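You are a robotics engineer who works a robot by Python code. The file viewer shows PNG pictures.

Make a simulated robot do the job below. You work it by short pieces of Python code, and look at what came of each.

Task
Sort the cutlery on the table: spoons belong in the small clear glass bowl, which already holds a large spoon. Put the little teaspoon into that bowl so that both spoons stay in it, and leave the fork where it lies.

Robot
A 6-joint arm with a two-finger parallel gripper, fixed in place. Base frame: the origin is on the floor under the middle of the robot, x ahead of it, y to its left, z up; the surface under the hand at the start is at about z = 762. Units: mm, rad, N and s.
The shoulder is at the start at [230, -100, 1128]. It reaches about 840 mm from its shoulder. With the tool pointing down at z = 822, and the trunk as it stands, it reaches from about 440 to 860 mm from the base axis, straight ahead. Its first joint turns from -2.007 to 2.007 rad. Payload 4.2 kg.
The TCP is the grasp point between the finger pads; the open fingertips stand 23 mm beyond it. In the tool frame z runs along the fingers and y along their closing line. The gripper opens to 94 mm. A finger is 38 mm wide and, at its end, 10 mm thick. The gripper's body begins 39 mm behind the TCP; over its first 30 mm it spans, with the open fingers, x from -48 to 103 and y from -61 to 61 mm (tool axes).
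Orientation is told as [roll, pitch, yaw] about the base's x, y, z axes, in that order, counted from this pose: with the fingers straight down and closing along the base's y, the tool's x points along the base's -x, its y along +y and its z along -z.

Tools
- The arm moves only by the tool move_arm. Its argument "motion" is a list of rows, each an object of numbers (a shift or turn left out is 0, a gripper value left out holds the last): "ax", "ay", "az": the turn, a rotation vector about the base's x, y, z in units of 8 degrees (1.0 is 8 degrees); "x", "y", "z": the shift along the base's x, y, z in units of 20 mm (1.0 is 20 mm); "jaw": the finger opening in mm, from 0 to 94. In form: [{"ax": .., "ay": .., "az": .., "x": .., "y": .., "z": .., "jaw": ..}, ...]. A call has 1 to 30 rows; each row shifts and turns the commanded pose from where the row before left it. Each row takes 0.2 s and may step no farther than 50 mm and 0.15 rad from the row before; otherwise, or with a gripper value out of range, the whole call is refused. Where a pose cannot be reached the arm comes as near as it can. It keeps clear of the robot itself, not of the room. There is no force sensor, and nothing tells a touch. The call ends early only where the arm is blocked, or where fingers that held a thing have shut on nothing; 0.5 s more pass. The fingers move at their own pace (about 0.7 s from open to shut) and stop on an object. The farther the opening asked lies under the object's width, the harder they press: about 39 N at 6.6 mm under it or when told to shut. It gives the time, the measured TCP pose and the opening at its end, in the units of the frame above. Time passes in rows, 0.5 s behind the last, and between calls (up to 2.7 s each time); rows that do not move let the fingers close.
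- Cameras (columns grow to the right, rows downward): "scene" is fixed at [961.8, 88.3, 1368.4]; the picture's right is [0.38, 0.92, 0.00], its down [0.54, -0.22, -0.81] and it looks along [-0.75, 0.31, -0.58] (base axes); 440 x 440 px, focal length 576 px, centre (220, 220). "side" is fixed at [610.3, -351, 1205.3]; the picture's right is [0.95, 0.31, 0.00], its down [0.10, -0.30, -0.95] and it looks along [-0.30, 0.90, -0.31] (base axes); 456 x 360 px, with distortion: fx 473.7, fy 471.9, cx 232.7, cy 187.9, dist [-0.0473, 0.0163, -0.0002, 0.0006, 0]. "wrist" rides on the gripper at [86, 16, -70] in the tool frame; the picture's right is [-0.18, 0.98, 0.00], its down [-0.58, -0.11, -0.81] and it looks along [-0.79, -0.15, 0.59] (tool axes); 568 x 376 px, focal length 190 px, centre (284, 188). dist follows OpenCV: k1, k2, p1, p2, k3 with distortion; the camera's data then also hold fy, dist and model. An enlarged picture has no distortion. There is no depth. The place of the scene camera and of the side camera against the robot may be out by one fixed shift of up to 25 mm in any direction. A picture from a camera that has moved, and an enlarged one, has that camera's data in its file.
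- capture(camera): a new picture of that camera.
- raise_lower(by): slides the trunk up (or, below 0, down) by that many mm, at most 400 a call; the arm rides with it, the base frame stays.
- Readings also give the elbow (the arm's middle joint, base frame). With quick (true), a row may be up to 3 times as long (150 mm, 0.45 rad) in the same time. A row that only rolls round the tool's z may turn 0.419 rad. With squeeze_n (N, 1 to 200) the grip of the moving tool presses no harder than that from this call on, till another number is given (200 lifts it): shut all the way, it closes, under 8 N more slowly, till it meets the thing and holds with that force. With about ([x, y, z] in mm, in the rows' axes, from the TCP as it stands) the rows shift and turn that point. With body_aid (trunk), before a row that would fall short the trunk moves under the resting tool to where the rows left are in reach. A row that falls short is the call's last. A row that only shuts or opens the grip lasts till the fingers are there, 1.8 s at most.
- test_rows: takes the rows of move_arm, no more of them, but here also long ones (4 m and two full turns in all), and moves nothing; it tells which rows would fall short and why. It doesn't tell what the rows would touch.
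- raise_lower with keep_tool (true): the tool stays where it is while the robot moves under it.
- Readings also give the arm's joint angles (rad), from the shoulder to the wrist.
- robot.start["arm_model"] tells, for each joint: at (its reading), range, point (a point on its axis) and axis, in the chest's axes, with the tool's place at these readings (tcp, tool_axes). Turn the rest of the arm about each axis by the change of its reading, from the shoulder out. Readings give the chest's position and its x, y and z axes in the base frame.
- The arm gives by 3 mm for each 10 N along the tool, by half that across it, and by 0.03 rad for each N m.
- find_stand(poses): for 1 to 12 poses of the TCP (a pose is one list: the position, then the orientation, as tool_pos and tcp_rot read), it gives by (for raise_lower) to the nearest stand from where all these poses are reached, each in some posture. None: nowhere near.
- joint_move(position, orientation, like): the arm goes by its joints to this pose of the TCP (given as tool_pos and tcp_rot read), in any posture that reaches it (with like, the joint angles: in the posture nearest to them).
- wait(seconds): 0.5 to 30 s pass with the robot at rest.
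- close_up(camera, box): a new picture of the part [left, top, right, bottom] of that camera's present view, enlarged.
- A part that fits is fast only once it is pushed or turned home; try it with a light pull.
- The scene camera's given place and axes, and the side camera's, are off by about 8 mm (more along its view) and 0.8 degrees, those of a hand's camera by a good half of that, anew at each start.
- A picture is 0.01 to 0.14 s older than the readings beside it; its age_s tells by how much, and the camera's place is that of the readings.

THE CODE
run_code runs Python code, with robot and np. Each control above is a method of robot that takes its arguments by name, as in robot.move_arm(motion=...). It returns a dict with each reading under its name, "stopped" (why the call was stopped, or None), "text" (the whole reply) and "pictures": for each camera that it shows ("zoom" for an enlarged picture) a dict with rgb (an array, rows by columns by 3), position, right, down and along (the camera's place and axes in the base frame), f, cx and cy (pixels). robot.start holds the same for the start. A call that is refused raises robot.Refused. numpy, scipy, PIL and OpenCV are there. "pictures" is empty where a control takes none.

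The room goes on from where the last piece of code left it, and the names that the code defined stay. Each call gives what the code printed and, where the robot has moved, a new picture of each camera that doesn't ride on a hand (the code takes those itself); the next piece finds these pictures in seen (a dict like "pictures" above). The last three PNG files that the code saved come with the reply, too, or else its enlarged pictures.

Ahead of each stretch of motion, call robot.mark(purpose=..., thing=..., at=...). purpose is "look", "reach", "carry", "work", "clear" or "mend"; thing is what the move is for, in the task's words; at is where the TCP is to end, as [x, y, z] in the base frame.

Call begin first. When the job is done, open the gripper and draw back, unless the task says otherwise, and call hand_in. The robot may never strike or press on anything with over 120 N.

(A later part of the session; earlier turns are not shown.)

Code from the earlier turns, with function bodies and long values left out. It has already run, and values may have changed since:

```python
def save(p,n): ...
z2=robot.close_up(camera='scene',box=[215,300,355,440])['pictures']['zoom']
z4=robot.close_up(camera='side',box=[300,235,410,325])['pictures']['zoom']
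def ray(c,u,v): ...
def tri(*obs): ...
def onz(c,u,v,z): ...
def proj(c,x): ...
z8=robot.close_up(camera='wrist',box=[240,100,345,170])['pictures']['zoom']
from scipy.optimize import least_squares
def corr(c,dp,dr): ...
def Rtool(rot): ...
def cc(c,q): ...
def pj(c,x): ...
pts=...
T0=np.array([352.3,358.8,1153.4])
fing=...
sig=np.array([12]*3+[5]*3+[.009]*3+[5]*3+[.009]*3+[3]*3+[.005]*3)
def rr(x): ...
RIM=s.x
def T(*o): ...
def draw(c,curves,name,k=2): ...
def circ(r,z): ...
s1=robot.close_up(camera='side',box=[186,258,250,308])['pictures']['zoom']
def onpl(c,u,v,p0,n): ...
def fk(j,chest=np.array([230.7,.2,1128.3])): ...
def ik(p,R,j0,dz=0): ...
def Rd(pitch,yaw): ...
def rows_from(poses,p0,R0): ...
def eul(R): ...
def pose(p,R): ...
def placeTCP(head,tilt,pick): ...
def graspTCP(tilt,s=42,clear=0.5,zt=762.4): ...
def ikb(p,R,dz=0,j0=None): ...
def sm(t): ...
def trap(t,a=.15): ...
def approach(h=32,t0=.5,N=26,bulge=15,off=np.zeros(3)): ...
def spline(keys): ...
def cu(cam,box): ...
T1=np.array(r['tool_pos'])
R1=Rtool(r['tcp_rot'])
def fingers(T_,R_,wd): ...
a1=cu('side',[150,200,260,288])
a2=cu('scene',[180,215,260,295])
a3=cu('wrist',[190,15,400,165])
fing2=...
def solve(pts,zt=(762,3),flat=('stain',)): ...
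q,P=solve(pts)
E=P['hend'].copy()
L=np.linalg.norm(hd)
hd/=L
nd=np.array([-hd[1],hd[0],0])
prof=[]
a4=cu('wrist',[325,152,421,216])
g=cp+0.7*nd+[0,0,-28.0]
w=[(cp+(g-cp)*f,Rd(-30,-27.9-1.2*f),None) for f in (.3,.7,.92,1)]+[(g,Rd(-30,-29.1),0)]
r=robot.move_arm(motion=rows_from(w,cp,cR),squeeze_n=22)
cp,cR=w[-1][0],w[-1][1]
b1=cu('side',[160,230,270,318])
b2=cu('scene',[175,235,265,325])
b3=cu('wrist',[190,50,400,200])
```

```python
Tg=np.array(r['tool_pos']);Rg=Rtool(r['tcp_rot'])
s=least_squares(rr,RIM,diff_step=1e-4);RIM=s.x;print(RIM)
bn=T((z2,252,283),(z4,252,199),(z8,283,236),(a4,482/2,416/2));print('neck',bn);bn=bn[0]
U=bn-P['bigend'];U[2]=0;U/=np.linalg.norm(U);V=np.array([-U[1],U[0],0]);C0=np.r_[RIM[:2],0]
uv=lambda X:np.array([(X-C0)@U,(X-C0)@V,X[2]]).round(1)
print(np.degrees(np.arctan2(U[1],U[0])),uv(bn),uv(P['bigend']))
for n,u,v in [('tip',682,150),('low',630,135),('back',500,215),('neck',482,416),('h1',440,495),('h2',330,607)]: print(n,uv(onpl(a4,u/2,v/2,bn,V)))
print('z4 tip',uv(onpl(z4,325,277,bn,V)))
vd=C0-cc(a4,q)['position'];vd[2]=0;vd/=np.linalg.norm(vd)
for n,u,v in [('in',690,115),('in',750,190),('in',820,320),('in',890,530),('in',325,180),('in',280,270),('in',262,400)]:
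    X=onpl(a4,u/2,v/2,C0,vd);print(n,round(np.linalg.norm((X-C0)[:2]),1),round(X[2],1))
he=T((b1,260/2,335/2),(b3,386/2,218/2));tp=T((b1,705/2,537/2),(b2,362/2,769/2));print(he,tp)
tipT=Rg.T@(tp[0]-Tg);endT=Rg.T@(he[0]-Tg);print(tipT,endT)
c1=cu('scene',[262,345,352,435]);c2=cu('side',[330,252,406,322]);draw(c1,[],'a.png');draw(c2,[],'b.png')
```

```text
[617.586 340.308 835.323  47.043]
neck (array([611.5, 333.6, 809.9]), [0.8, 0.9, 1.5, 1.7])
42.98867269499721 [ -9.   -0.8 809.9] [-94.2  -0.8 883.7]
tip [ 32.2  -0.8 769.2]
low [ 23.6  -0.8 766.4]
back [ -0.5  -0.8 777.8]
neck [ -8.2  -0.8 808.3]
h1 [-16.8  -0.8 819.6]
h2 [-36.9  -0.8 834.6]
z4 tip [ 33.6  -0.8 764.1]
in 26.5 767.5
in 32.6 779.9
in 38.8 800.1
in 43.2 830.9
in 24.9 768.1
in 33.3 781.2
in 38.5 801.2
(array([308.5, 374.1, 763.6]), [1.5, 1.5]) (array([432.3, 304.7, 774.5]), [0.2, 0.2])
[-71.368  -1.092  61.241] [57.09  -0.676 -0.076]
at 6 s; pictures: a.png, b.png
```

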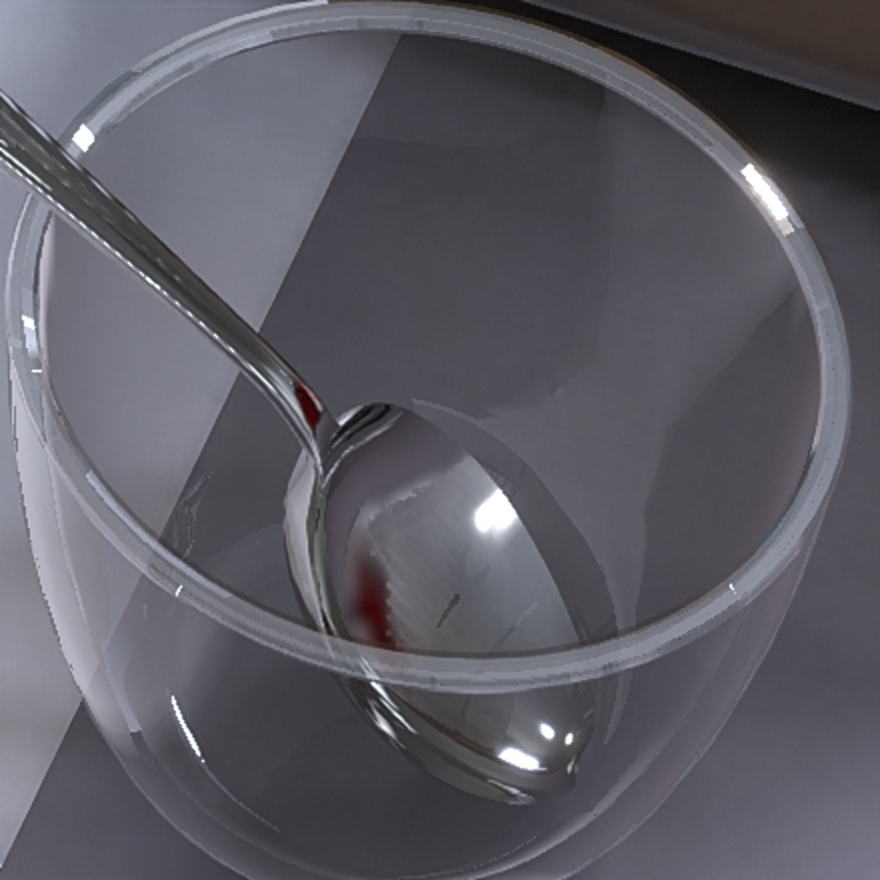

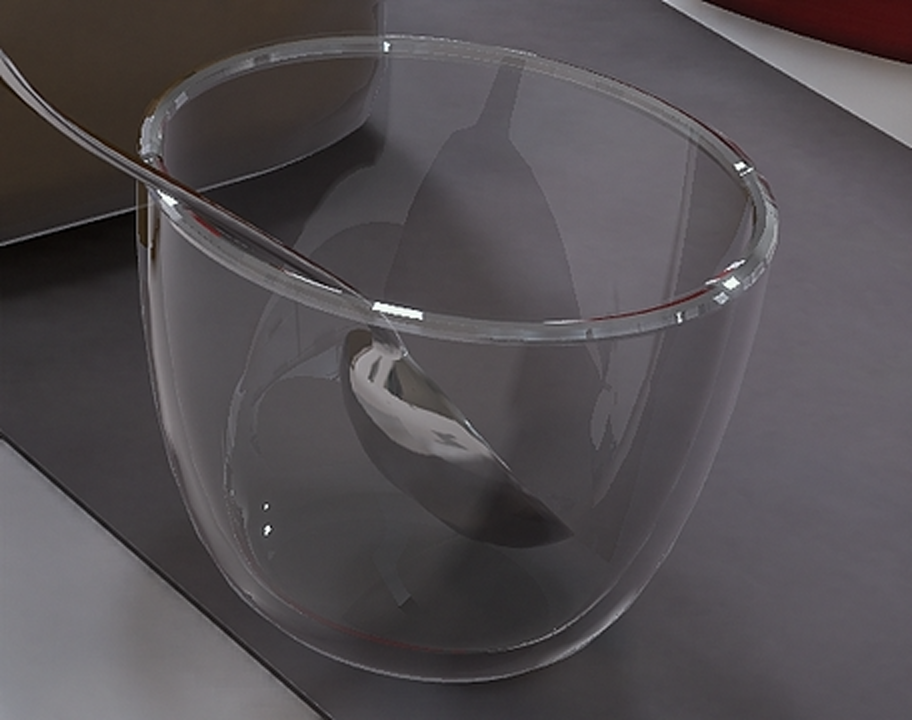

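```python
from scipy.spatial import cKDTree
def box(x,y,z,st=6): return np.array([[a,b,c] for a in np.linspace(*x,int((x[1]-x[0])/st)+2) for b in np.linspace(*y,int((y[1]-y[0])/st)+2) for c in np.linspace(*z,int((z[1]-z[0])/st)+2)])
def line(ps,n=20): return np.vstack([np.linspace(a,b,n) for a,b in zip(ps[:-1],ps[1:])])
body=np.vstack([box((-48,35),(-61,61),(-100,-39),12),box((35,120),(-10,40),(-100,-50),12),box((-45,45),(-45,45),(-220,-100),20)])
def fpts(wd): return np.vstack([box((-19,19),(-wd/2-11,wd/2+11),(3,23),3),box((-19,19),(-wd/2-15,wd/2+15),(-39,3),5)])
sp=line(prof[:-1],5); bc=(prof[-2]+prof[-1])/2
sp=np.vstack([sp]+[[bc+hd*24*np.cos(t)*np.cos(e)+nd*15*np.sin(t)*np.cos(e)-[0,0,12*np.sin(e)] for t in np.linspace(0,6.28,24)] for e in np.linspace(0,1.5,5)]); spT=(sp-Tg)@Rg
W=lambda u,v,z:C0+U*u+V*v+[0,0,z]
bigh=np.vstack([line([W(-94,v-1,884),W(-70,v-1,858),W(-44,.7*v-1,838),W(-17,.5*v-1,820),W(-9,.5*v-1,810)]) for v in(-5,0,5)])
glass=np.vstack([circ(np.interp(z,[767,780,800,835],[25,32.5,38.5,43]),z) for z in np.linspace(767,835,24)]+[circ(47,835)])
bag=np.vstack([line([np.array(a,float),np.array(b,float)],30) for a,b in zip(line([[494,388,765],[475,395,870],[458,402,946],[490,428,1002]],10),line([[605,490,765],[590,500,870],[590,525,946],[595,529,1002]],10))]+[line([[455,410,765],[455,410,946]])])
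obs={'big':cKDTree(bigh),'glass':cKDTree(glass),'bag':cKDTree(bag)}
def clear(p,R,wd=7,spoon=True):
    o={}
    for n,Q in (('body',body),('fing',fpts(wd)))+((('sp',spT),) if spoon else ()):
        X=Q@R.T+p; o[n]=[round(t.query(X)[0].min()) for t in obs.values()]+[round(X[:,2].min()-762)]
    return o
Rp=Rd(19,19); pre=W(10,2,850)-Rp@tipT; Rf=Rd(17,19); fin=W(26,-2,785)-Rf@tipT; print(pre,fin)
keys=[[0,*cp,-30,-29.1],[1,cp[0],cp[1],800,-30,-29.1],[2,356,347,818,-29,-29],[4,388,324,856,-22,-23],[7,460,300,922,-5,-6],[10,535,314,950,10,11],[14,*pre,19,19]]
w=spline(keys);j=r['joint angles']
for (p,R,_),rw in zip(w,rows_from(w,cp,cR)):
    j,c=ikb(p,R,0,j);print(p.round(),j[[0,1,4]].round(2),round(20*np.linalg.norm([rw['x'],rw['y'],rw['z']])),round(np.radians(8*np.linalg.norm([rw['ax'],rw['ay'],rw['az']])),3),clear(p,R))
print('final',clear(fin,Rf,20))
print(robot.test_rows(motion=rows_from(w+[(fin,Rf,None)],cp,cR))['text'])
```

```text
[578.23  334.144 931.14 ] [590.011 341.215 864.431]
[351. 350. 800.] [-1.56  1.22  0.56] 8 0.0 {'body': [185, 178, 57, 21], 'fing': [200, 193, 94, 9], 'sp': [151, 149, 89, 9]}
[356. 347. 818.] [-1.55  1.17  0.54] 19 0.018 {'body': [176, 175, 54, 42], 'fing': [189, 185, 93, 27], 'sp': [138, 141, 90, 26]}
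[369. 337. 837.] [-1.5   1.08  0.49] 25 0.061 {'body': [158, 165, 47, 66], 'fing': [168, 171, 89, 46], 'sp': [119, 126, 88, 41]}
[388. 324. 856.] [-1.43  0.99  0.41] 30 0.1 {'body': [136, 153, 40, 95], 'fing': [143, 153, 87, 66], 'sp': [95, 107, 86, 56]}
[410. 314. 879.] [-1.33  0.9   0.32] 33 0.123 {'body': [116, 146, 38, 130], 'fing': [117, 137, 81, 90], 'sp': [69, 88, 86, 72]}
[435. 304. 904.] [-1.21  0.82  0.2 ] 36 0.15 {'body': [100, 144, 40, 168], 'fing': [91, 123, 80, 115], 'sp': [41, 71, 89, 89]}
[460. 300. 922.] [-1.1   0.78  0.09] 32 0.147 {'body': [92, 144, 43, 196], 'fing': [69, 112, 81, 135], 'sp': [18, 57, 94, 101]}
[487. 303. 935.] [-1.    0.79 -0.01] 30 0.146 {'body': [90, 143, 47, 212], 'fing': [50, 102, 80, 150], 'sp': [6, 44, 97, 108]}
[514. 308. 946.] [-0.92  0.83 -0.1 ] 30 0.143 {'body': [97, 145, 51, 218], 'fing': [43, 96, 84, 159], 'sp': [19, 40, 99, 113]}
[535. 314. 950.] [-0.87  0.89 -0.18] 22 0.106 {'body': [103, 145, 55, 218], 'fing': [47, 92, 89, 162], 'sp': [32, 41, 102, 113]}
[550. 319. 949.] [-0.84  0.95 -0.24] 16 0.074 {'body': [105, 142, 58, 215], 'fing': [50, 88, 94, 161], 'sp': [37, 41, 106, 110]}
[563. 324. 947.] [-0.82  1.02 -0.31] 14 0.065 {'body': [106, 136, 62, 209], 'fing': [51, 85, 99, 158], 'sp': [40, 42, 110, 105]}
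[573. 329. 941.] [-0.8   1.08 -0.39] 12 0.048 {'body': [105, 129, 65, 202], 'fing': [50, 79, 101, 152], 'sp': [40, 41, 111, 97]}
[578. 334. 931.] [-0.79  1.15 -0.46] 13 0.024 {'body': [98, 117, 66, 190], 'fing': [47, 69, 99, 141], 'sp': [34, 33, 109, 86]}
final {'body': [45, 53, 60, 126], 'fing': [8, 6, 83, 75], 'sp': [4, 6, 97, 21]}
would fall short: row 5, 6, 7, 8, 9, 10 (row 5: the arm would meet the robot's body; short by 35.0 mm and 0.122 rad; another posture of the arm reaches the last pose; with body_aid the robot looks for a place from which the rows are in reach)
at 6 s; pictures: scene, side
```

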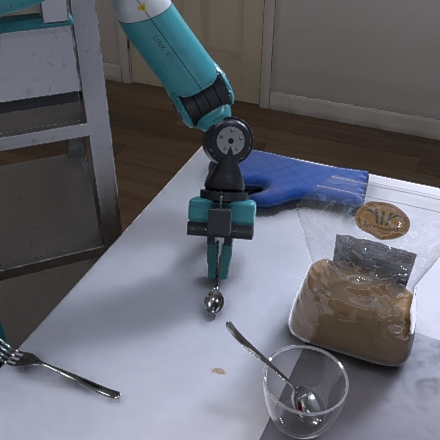

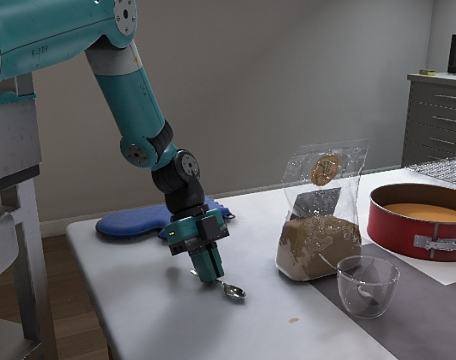

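```python
keys=[[0,*cp,-30,-29.1],[1,cp[0],cp[1],800,-30,-29.1],[2,355,348,817,-28,-29],[5,390,326,848,-10,-25],[8,430,305,925,-3,-9],[11,505,309,968,6,7],[14,558,324,958,15,16],[17,*pre,19,19]]
w=spline(keys);j=r['joint angles']
for (p,R,_),rw in zip(w,rows_from(w,cp,cR)):
    j,c=ikb(p,R,0,j);print(p.round(),j[[0,1,4]].round(2),round(20*np.linalg.norm([rw['x'],rw['y'],rw['z']])),round(np.radians(8*np.linalg.norm([rw['ax'],rw['ay'],rw['az']])),3),clear(p,R))
print(robot.test_rows(motion=rows_from(w+[(fin,Rf,None)],cp,cR))['text'])
print(robot.test_rows(motion=rows_from([(p+[-5,0,5],R,a) for p,R,a in w],cp,cR))['text'])
```

```text
[351. 350. 800.] [-1.56  1.22  0.56] 8 0.0 {'body': [185, 178, 57, 21], 'fing': [200, 193, 94, 9], 'sp': [151, 149, 89, 9]}
[355. 348. 817.] [-1.54  1.16  0.52] 18 0.035 {'body': [177, 175, 54, 43], 'fing': [190, 187, 93, 26], 'sp': [141, 142, 89, 24]}
[364. 342. 828.] [-1.48  1.09  0.42] 15 0.091 {'body': [162, 164, 46, 65], 'fing': [179, 178, 89, 37], 'sp': [133, 135, 89, 28]}
[377. 334. 836.] [-1.39  1.03  0.29] 18 0.13 {'body': [140, 147, 42, 90], 'fing': [164, 166, 86, 47], 'sp': [126, 127, 87, 28]}
[390. 326. 848.] [-1.31  0.97  0.19] 20 0.103 {'body': [121, 134, 37, 114], 'fing': [146, 154, 85, 60], 'sp': [114, 117, 86, 33]}
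[402. 317. 870.] [-1.25  0.9   0.14] 27 0.083 {'body': [110, 134, 38, 143], 'fing': [130, 145, 82, 83], 'sp': [94, 103, 85, 52]}
[415. 309. 900.] [-1.2   0.82  0.1 ] 33 0.111 {'body': [108, 146, 40, 174], 'fing': [114, 140, 82, 113], 'sp': [69, 91, 86, 79]}
[430. 305. 925.] [-1.14  0.76  0.06] 29 0.112 {'body': [110, 158, 43, 200], 'fing': [100, 138, 80, 139], 'sp': [47, 82, 85, 101]}
[453. 306. 944.] [-1.07  0.74  0.  ] 30 0.111 {'body': [110, 163, 49, 221], 'fing': [85, 132, 78, 159], 'sp': [28, 72, 85, 118]}
[480. 307. 961.] [-1.    0.74 -0.05] 32 0.113 {'body': [114, 168, 54, 235], 'fing': [73, 126, 78, 175], 'sp': [24, 67, 93, 131]}
[505. 309. 968.] [-0.94  0.78 -0.11] 26 0.098 {'body': [118, 168, 57, 240], 'fing': [66, 120, 84, 181], 'sp': [32, 63, 100, 135]}
[526. 313. 966.] [-0.89  0.84 -0.17] 21 0.086 {'body': [118, 162, 58, 235], 'fing': [61, 111, 89, 179], 'sp': [39, 57, 103, 130]}
[545. 319. 963.] [-0.85  0.91 -0.24] 20 0.079 {'body': [117, 155, 58, 228], 'fing': [61, 102, 94, 174], 'sp': [46, 53, 106, 124]}
[558. 324. 958.] [-0.83  0.98 -0.3 ] 15 0.057 {'body': [115, 148, 59, 221], 'fing': [60, 96, 98, 169], 'sp': [48, 51, 108, 117]}
[567. 328. 951.] [-0.81  1.04 -0.36] 12 0.04 {'body': [112, 140, 62, 213], 'fing': [58, 89, 100, 162], 'sp': [46, 47, 110, 109]}
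[575. 331. 942.] [-0.8   1.1  -0.42] 12 0.031 {'body': [107, 129, 65, 202], 'fing': [53, 80, 101, 152], 'sp': [42, 41, 111, 98]}
[578. 334. 931.] [-0.79  1.15 -0.46] 12 0.017 {'body': [98, 117, 66, 190], 'fing': [47, 69, 99, 141], 'sp': [34, 33, 109, 86]}
every row is in reach
would fall short: row 1 (row 1: the arm would meet the robot's body; short by 3.0 mm and 0.0 rad; another posture of the arm reaches the last pose; with body_aid the robot looks for a place from which the rows are in reach)
at 6 s; pictures: scene, side
```

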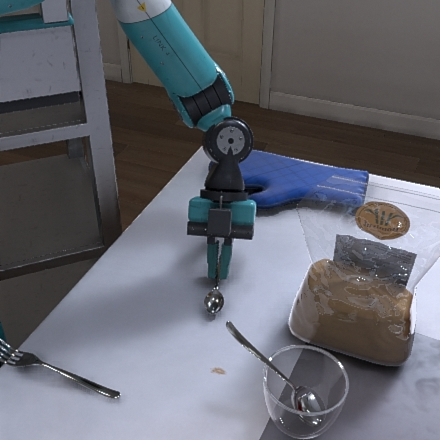

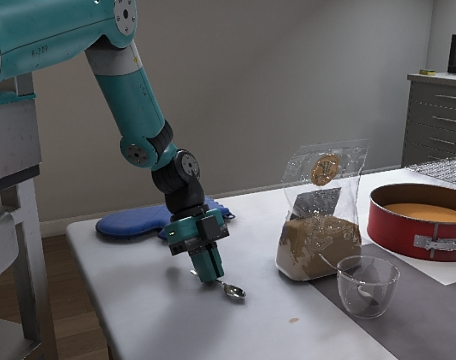

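```python
w[0]=(w[0][0]+[1,-.5,0],w[0][1],None)
robot.mark(purpose='carry',thing='little teaspoon',at=[float(v) for v in fin])
r=robot.move_arm(motion=rows_from(w,cp,cR)); print(r['text']); cp,cR=w[-1][0],w[-1][1]
Tn=np.array(r['tool_pos']);Rn=Rtool(r['tcp_rot'])
d1=cu('side',[275,180,445,325]);d2=cu('scene',[200,240,400,440]);d3=cu('wrist',[190,50,400,200])
cur=[(spT@Rn.T+Tn)[:40],(spT@Rn.T+Tn)[40:64]]
draw(d1,cur,'a.png');draw(d2,cur,'b.png');draw(d3,[],'c.png')
```

```text
time: 9.5
tool_pos: [579.5, 334.6, 931.5]
tcp_rot: [0.0, 0.332, 0.331]
gripper_width: 6.5
joint angles: [-0.787, 1.152, 0.0, 1.012, -0.466, 1.244, 0.878]
elbow: [462.5, 138.2, 1239.5]
joints allow a turn about the tool's z of: [2.094, -3.84]
trunk travel left (down, up): [-723.0, 267.0]
chest position: [230.8, 0.1, 1128.3]
chest axes: [[1.0, 0.0, -0.0001], [0.0, 1.0, 0.0], [0.0001, 0.0, 1.0]]
at 9 s; pictures: scene, side, a.png, b.png, c.png
```

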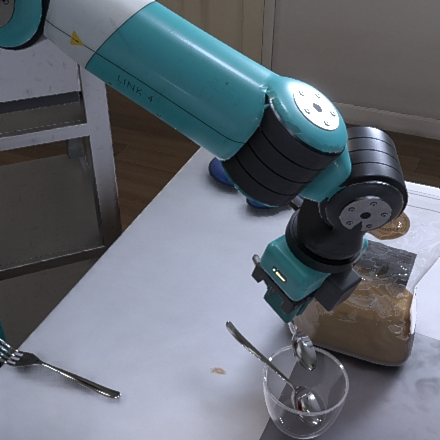

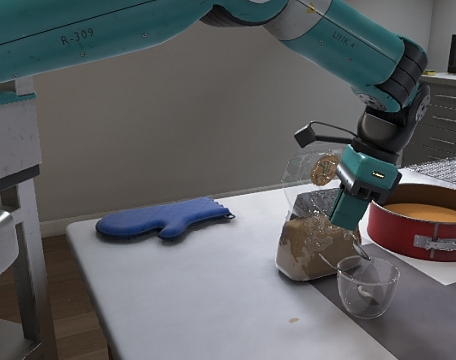

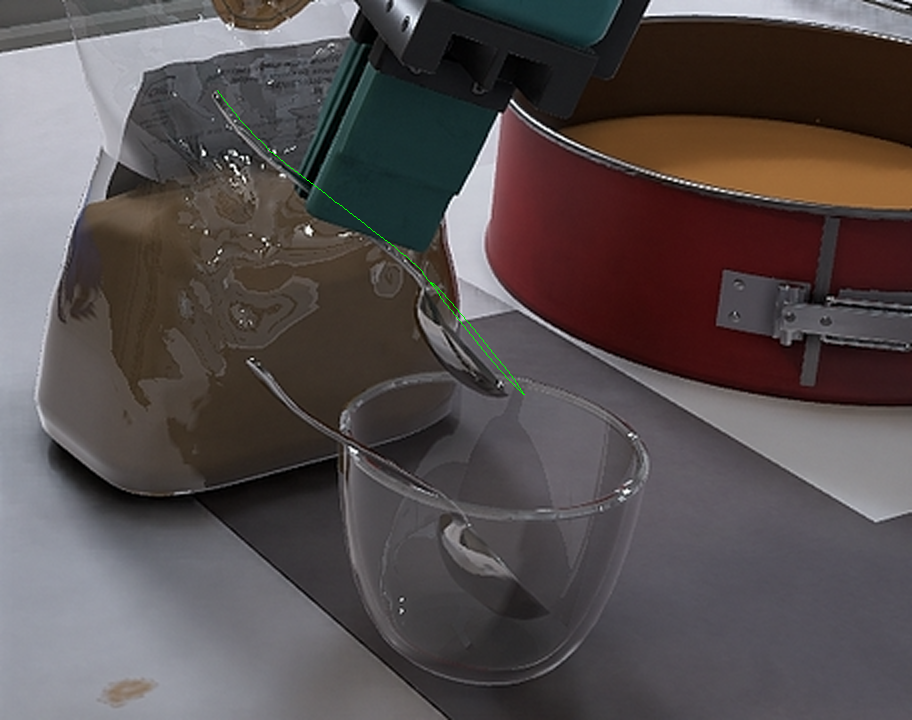

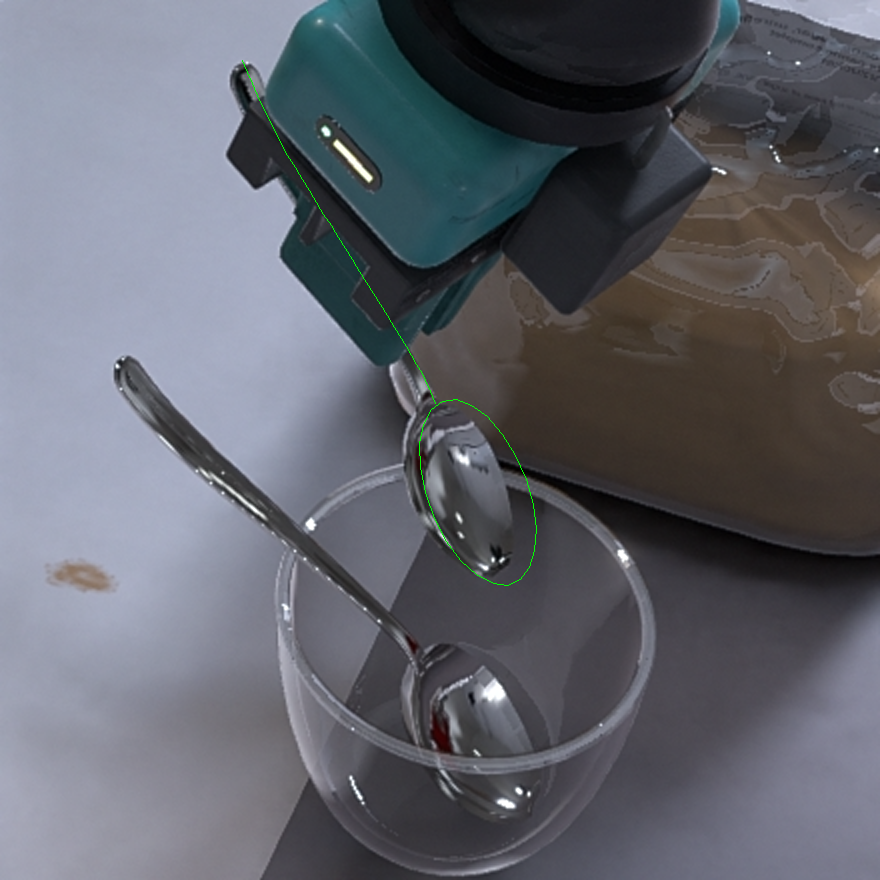

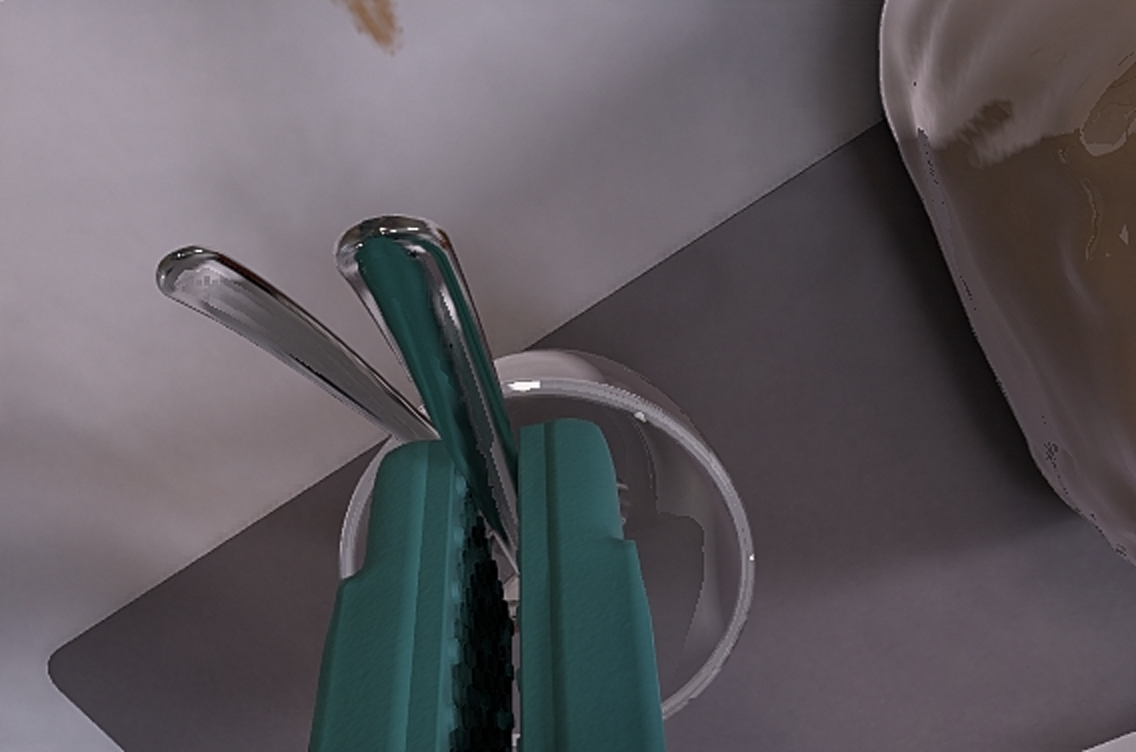

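```python
tp=T((d1,506/2,389/2),(d2,502/2,572/2));print(tp,uv(tp[0])); tipT2=Rn.T@(tp[0]-Tn);print(tipT2,tipT)
fin=W(25,-2,784)-Rf@tipT2-(Tn-cp);print(fin,clear(fin+(Tn-cp),Rf,19))
w=[]
for f,fx in ((.1,.1),(.33,.33),(.6,.6),(.82,.82),(.95,.95),(1,1)):
    p=cp+(fin-cp)*f; w.append((p,Rd(19-2*f,19),None)); print(uv(p+w[-1][1]@tipT2),clear(p,w[-1][1]))
c_=clear(fin+(Tn-cp),Rf,19)
if min(c_['fing'][:2])>=4 and np.linalg.norm(tipT2-tipT)<7:
    r=robot.move_arm(motion=rows_from(w,cp,cR)); print(r['text']); cp,cR=w[-1][0],w[-1][1]
    Tn=np.array(r['tool_pos']);Rn=Rtool(r['tcp_rot'])
    d1=cu('side',[295,220,425,325]);d2=cu('scene',[215,290,365,440]);d3=cu('wrist',[170,40,410,200])
    draw(d1,[],'a.png');draw(d2,[],'b.png');draw(d3,[],'c.png')
```

```text
(array([621.2, 346.6, 850.7]), [0.7, 0.7]) [  6.9   2.1 850.7]
[-67.305  -2.203  62.263] [-71.368  -1.092  61.241]
[591.604 342.49  862.86 ] {'body': [47, 52, 59, 124], 'fing': [9, 6, 84, 74], 'sp': [7, 3, 98, 20]}
[  7.5   2.3 843.7] {'body': [92, 111, 67, 184], 'fing': [44, 62, 98, 134], 'sp': [30, 29, 108, 80]}
[ 11.7   1.3 828.3] {'body': [78, 96, 68, 169], 'fing': [36, 47, 95, 119], 'sp': [20, 22, 105, 64]}
[ 16.6   0.2 810.3] {'body': [63, 78, 66, 151], 'fing': [27, 30, 92, 100], 'sp': [11, 16, 102, 46]}
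[ 20.5  -0.7 795.6] {'body': [52, 63, 62, 136], 'fing': [19, 18, 91, 86], 'sp': [6, 10, 99, 32]}
[ 22.9  -1.3 787. ] {'body': [48, 54, 60, 127], 'fing': [14, 10, 89, 77], 'sp': [6, 6, 97, 23]}
[ 23.8  -1.5 783.6] {'body': [46, 51, 59, 124], 'fing': [12, 7, 89, 73], 'sp': [5, 4, 97, 20]}
time: 11.0
tool_pos: [591.4, 341.0, 862.7]
tcp_rot: [0.0, 0.301, 0.331]
gripper_width: 6.5
joint angles: [-0.798, 1.309, 0.0, 0.894, -0.363, 1.185, 0.787]
elbow: [475.1, 146.5, 1185.6]
joints allow a turn about the tool's z of: [2.094, -3.665]
trunk travel left (down, up): [-723.0, 267.0]
chest position: [230.8, 0.1, 1128.3]
chest axes: [[1.0, 0.0, -0.0001], [0.0, 1.0, 0.0], [0.0001, 0.0, 1.0]]
at 11 s; pictures: scene, side, a.png, b.png, c.png
```

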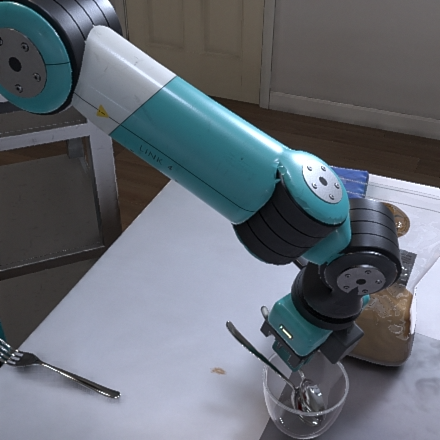

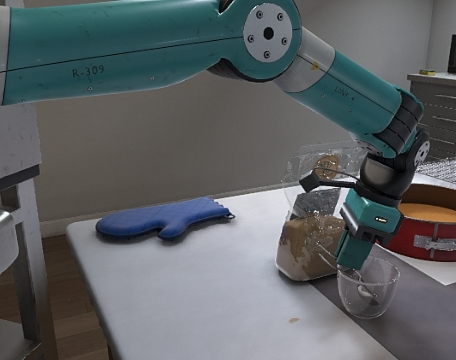

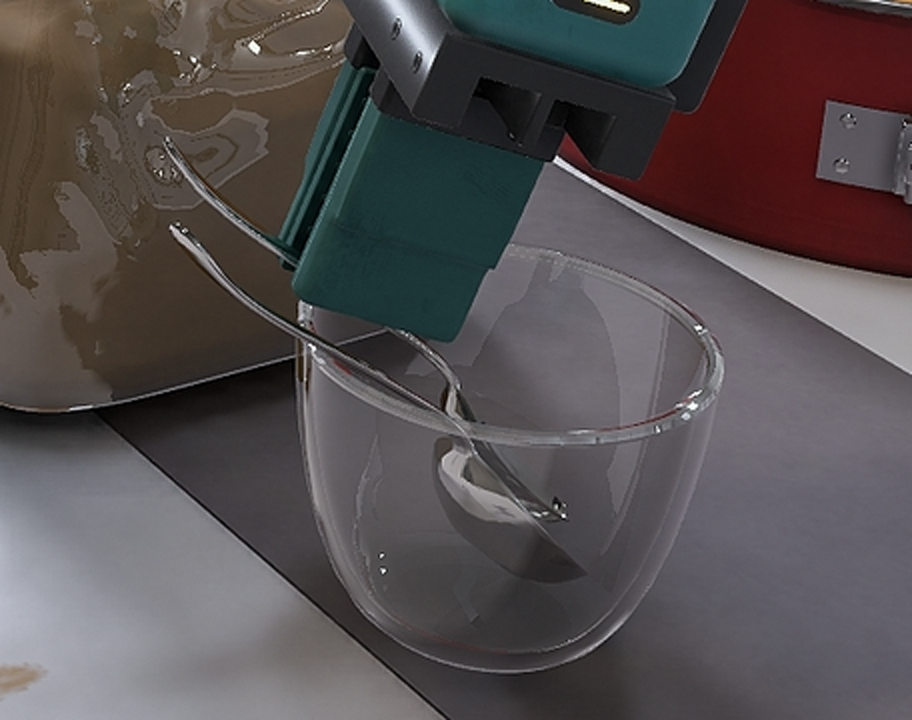

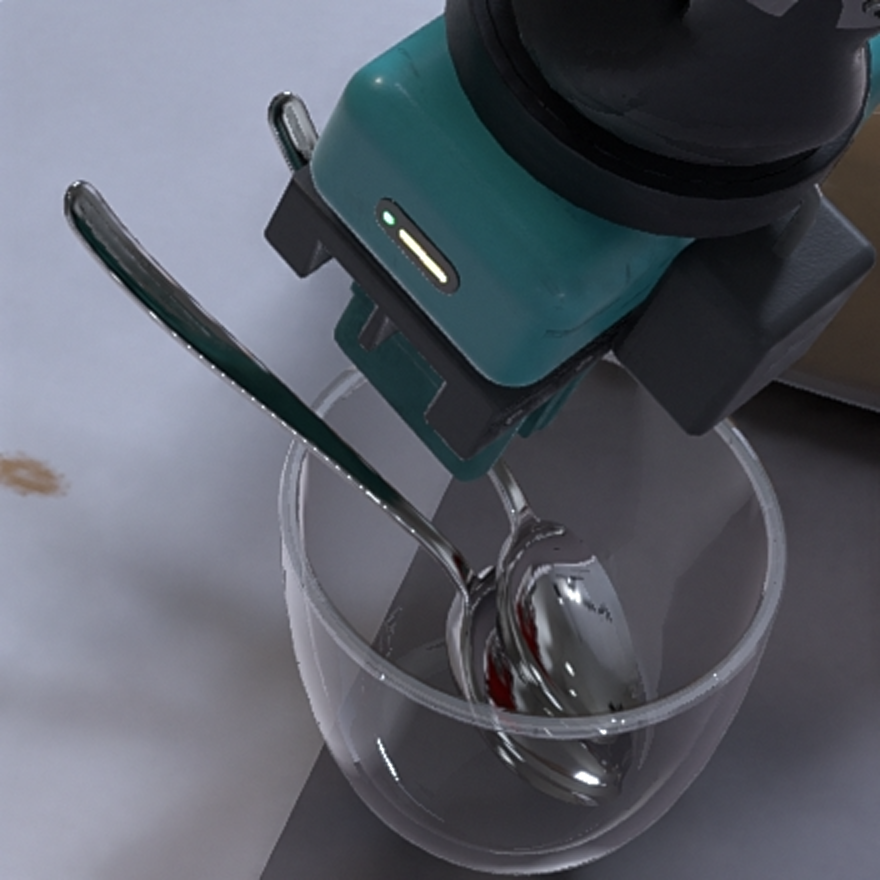

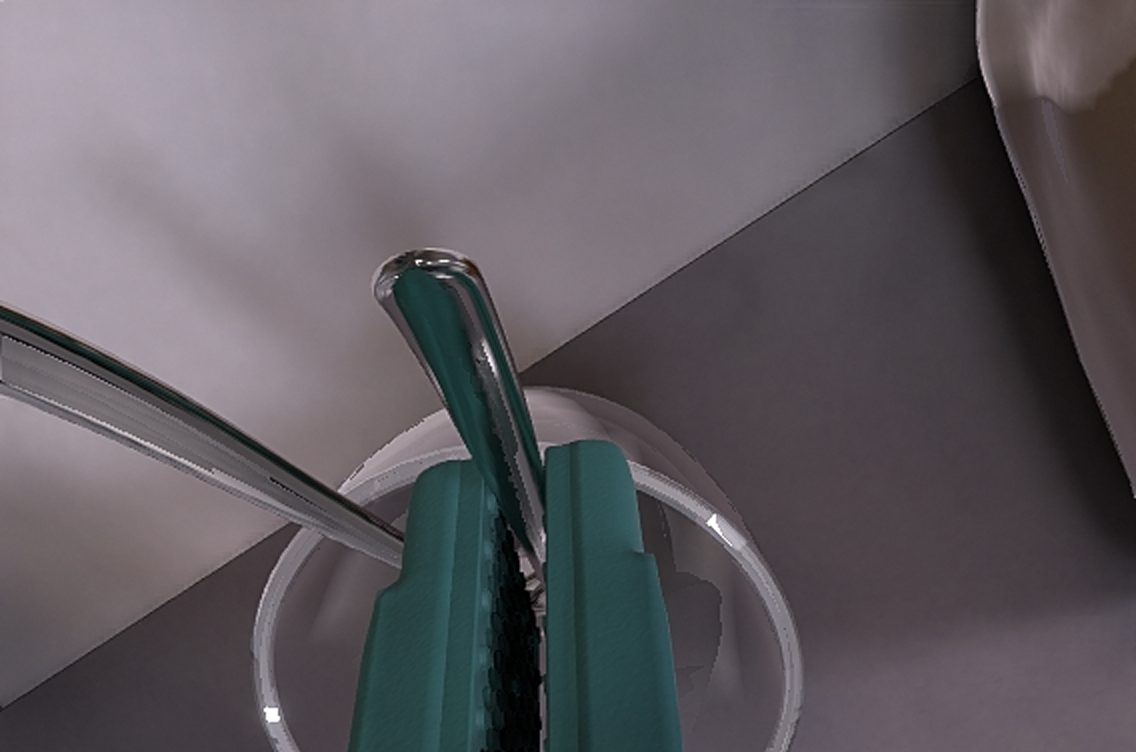

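```python
w=[(cp,cR,19),(cp,cR,None)]+[(cp+[dx,dy,dz],Rd(t,19),jw) for dx,dy,dz,t,jw in ((1,0,8,17,None),(3,1,30,16,None),(3,0,62,14,None),(0,-5,96,11,35),(-4,-12,122,9,50),(-6,-16,132,8,60))]
for p,R,jw in w: print(clear(p,R,jw or 19,False))
rows=rows_from(w,cp,cR); t1=robot.test_rows(motion=rows)['text'];print(t1)
if t1.startswith('every'):
    robot.mark(purpose='clear',thing='little teaspoon',at=[float(v) for v in w[-1][0]])
    r=robot.move_arm(motion=rows); print(r['text']); cp,cR=w[-1][0],w[-1][1]
    d1=cu('side',[295,220,425,325]);d2=cu('scene',[215,290,365,440]);d3=cu('wrist',[200,50,380,170])
    draw(d1,[],'a.png');draw(d2,[],'b.png');draw(d3,[],'c.png')
```

```text
{'body': [46, 51, 59, 124], 'fing': [8, 5, 84, 73]}
{'body': [46, 51, 59, 124], 'fing': [8, 5, 84, 73]}
{'body': [52, 59, 61, 132], 'fing': [13, 13, 86, 81]}
{'body': [69, 82, 65, 155], 'fing': [30, 32, 90, 104]}
{'body': [95, 116, 70, 189], 'fing': [51, 64, 97, 136]}
{'body': [124, 153, 69, 226], 'fing': [69, 98, 99, 171]}
{'body': [147, 181, 76, 254], 'fing': [87, 124, 94, 197]}
{'body': [156, 192, 81, 265], 'fing': [95, 134, 91, 207]}
every row is in reach
time: 13.2
tool_pos: [584.8, 327.4, 993.6]
tcp_rot: [0.001, 0.139, 0.33]
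gripper_width: 60.4
joint angles: [-0.834, 0.911, 0.0, 1.257, -0.147, 1.089, 0.63]
elbow: [429.0, 120.8, 1313.6]
joints allow a turn about the tool's z of: [2.269, -3.491]
trunk travel left (down, up): [-723.0, 267.0]
chest position: [230.9, 0.2, 1128.2]
chest axes: [[1.0, 0.0, -0.0002], [0.0, 1.0, -0.0001], [0.0002, 0.0001, 1.0]]
at 13 s; pictures: scene, side, a.png, b.png, c.png
```

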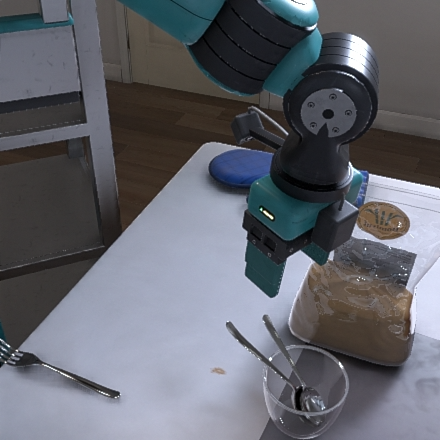

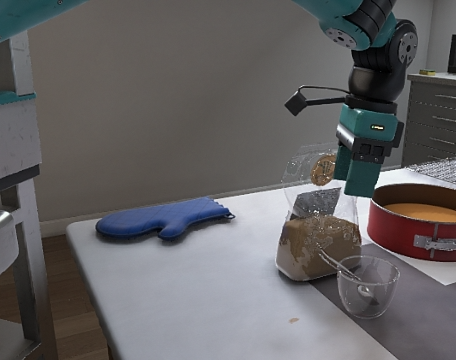

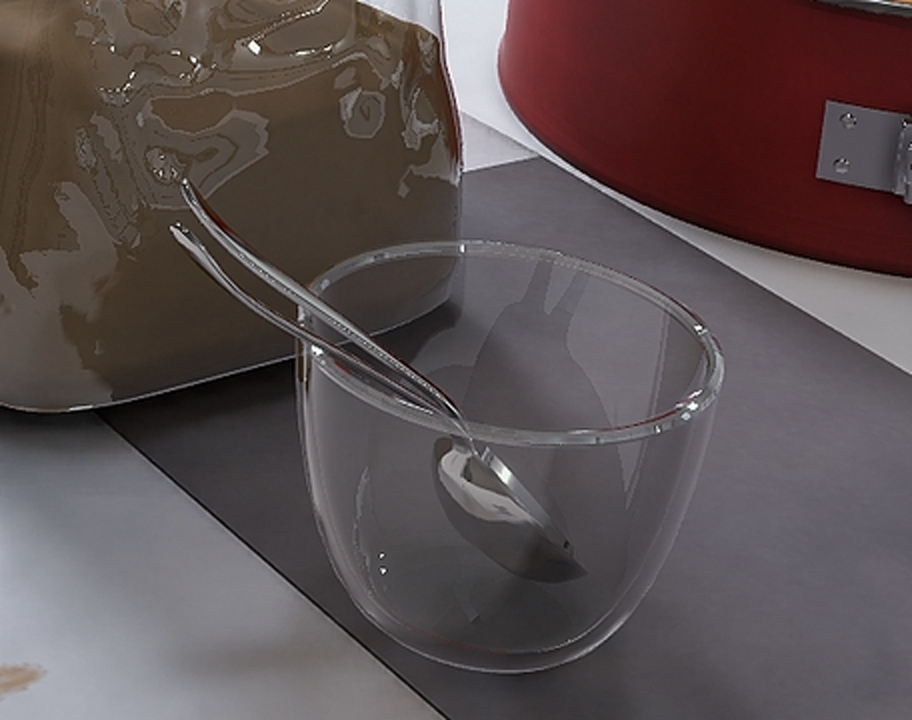

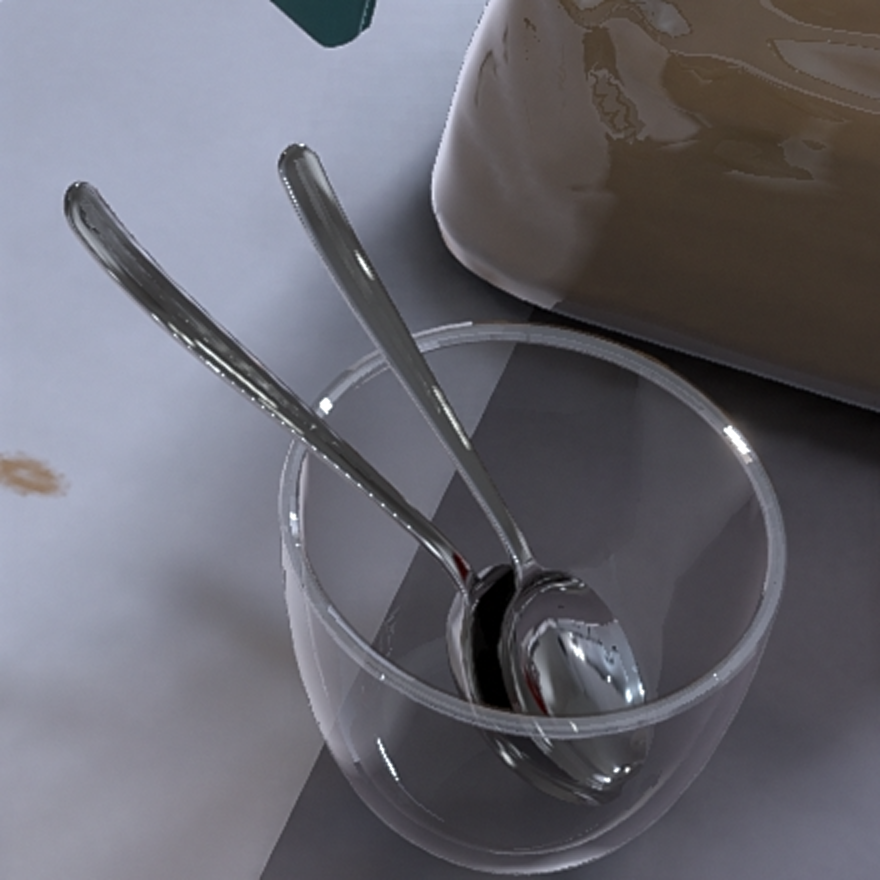

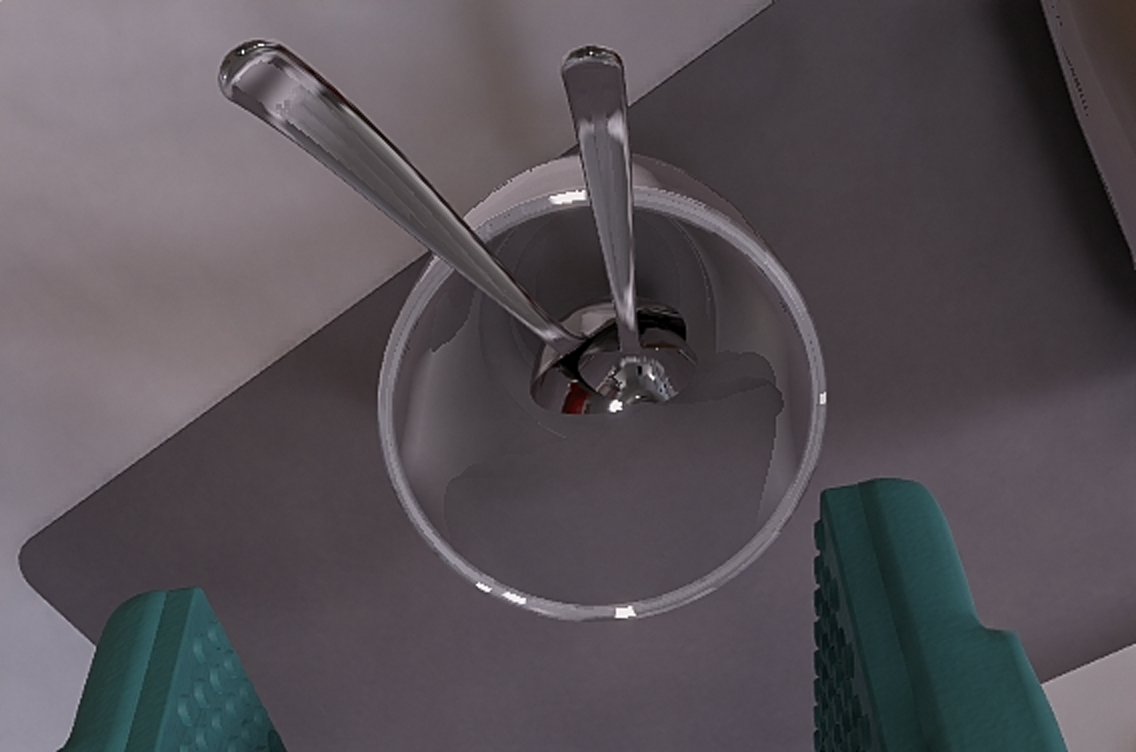

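Request:
hand_in()

```text
Handed in.
```

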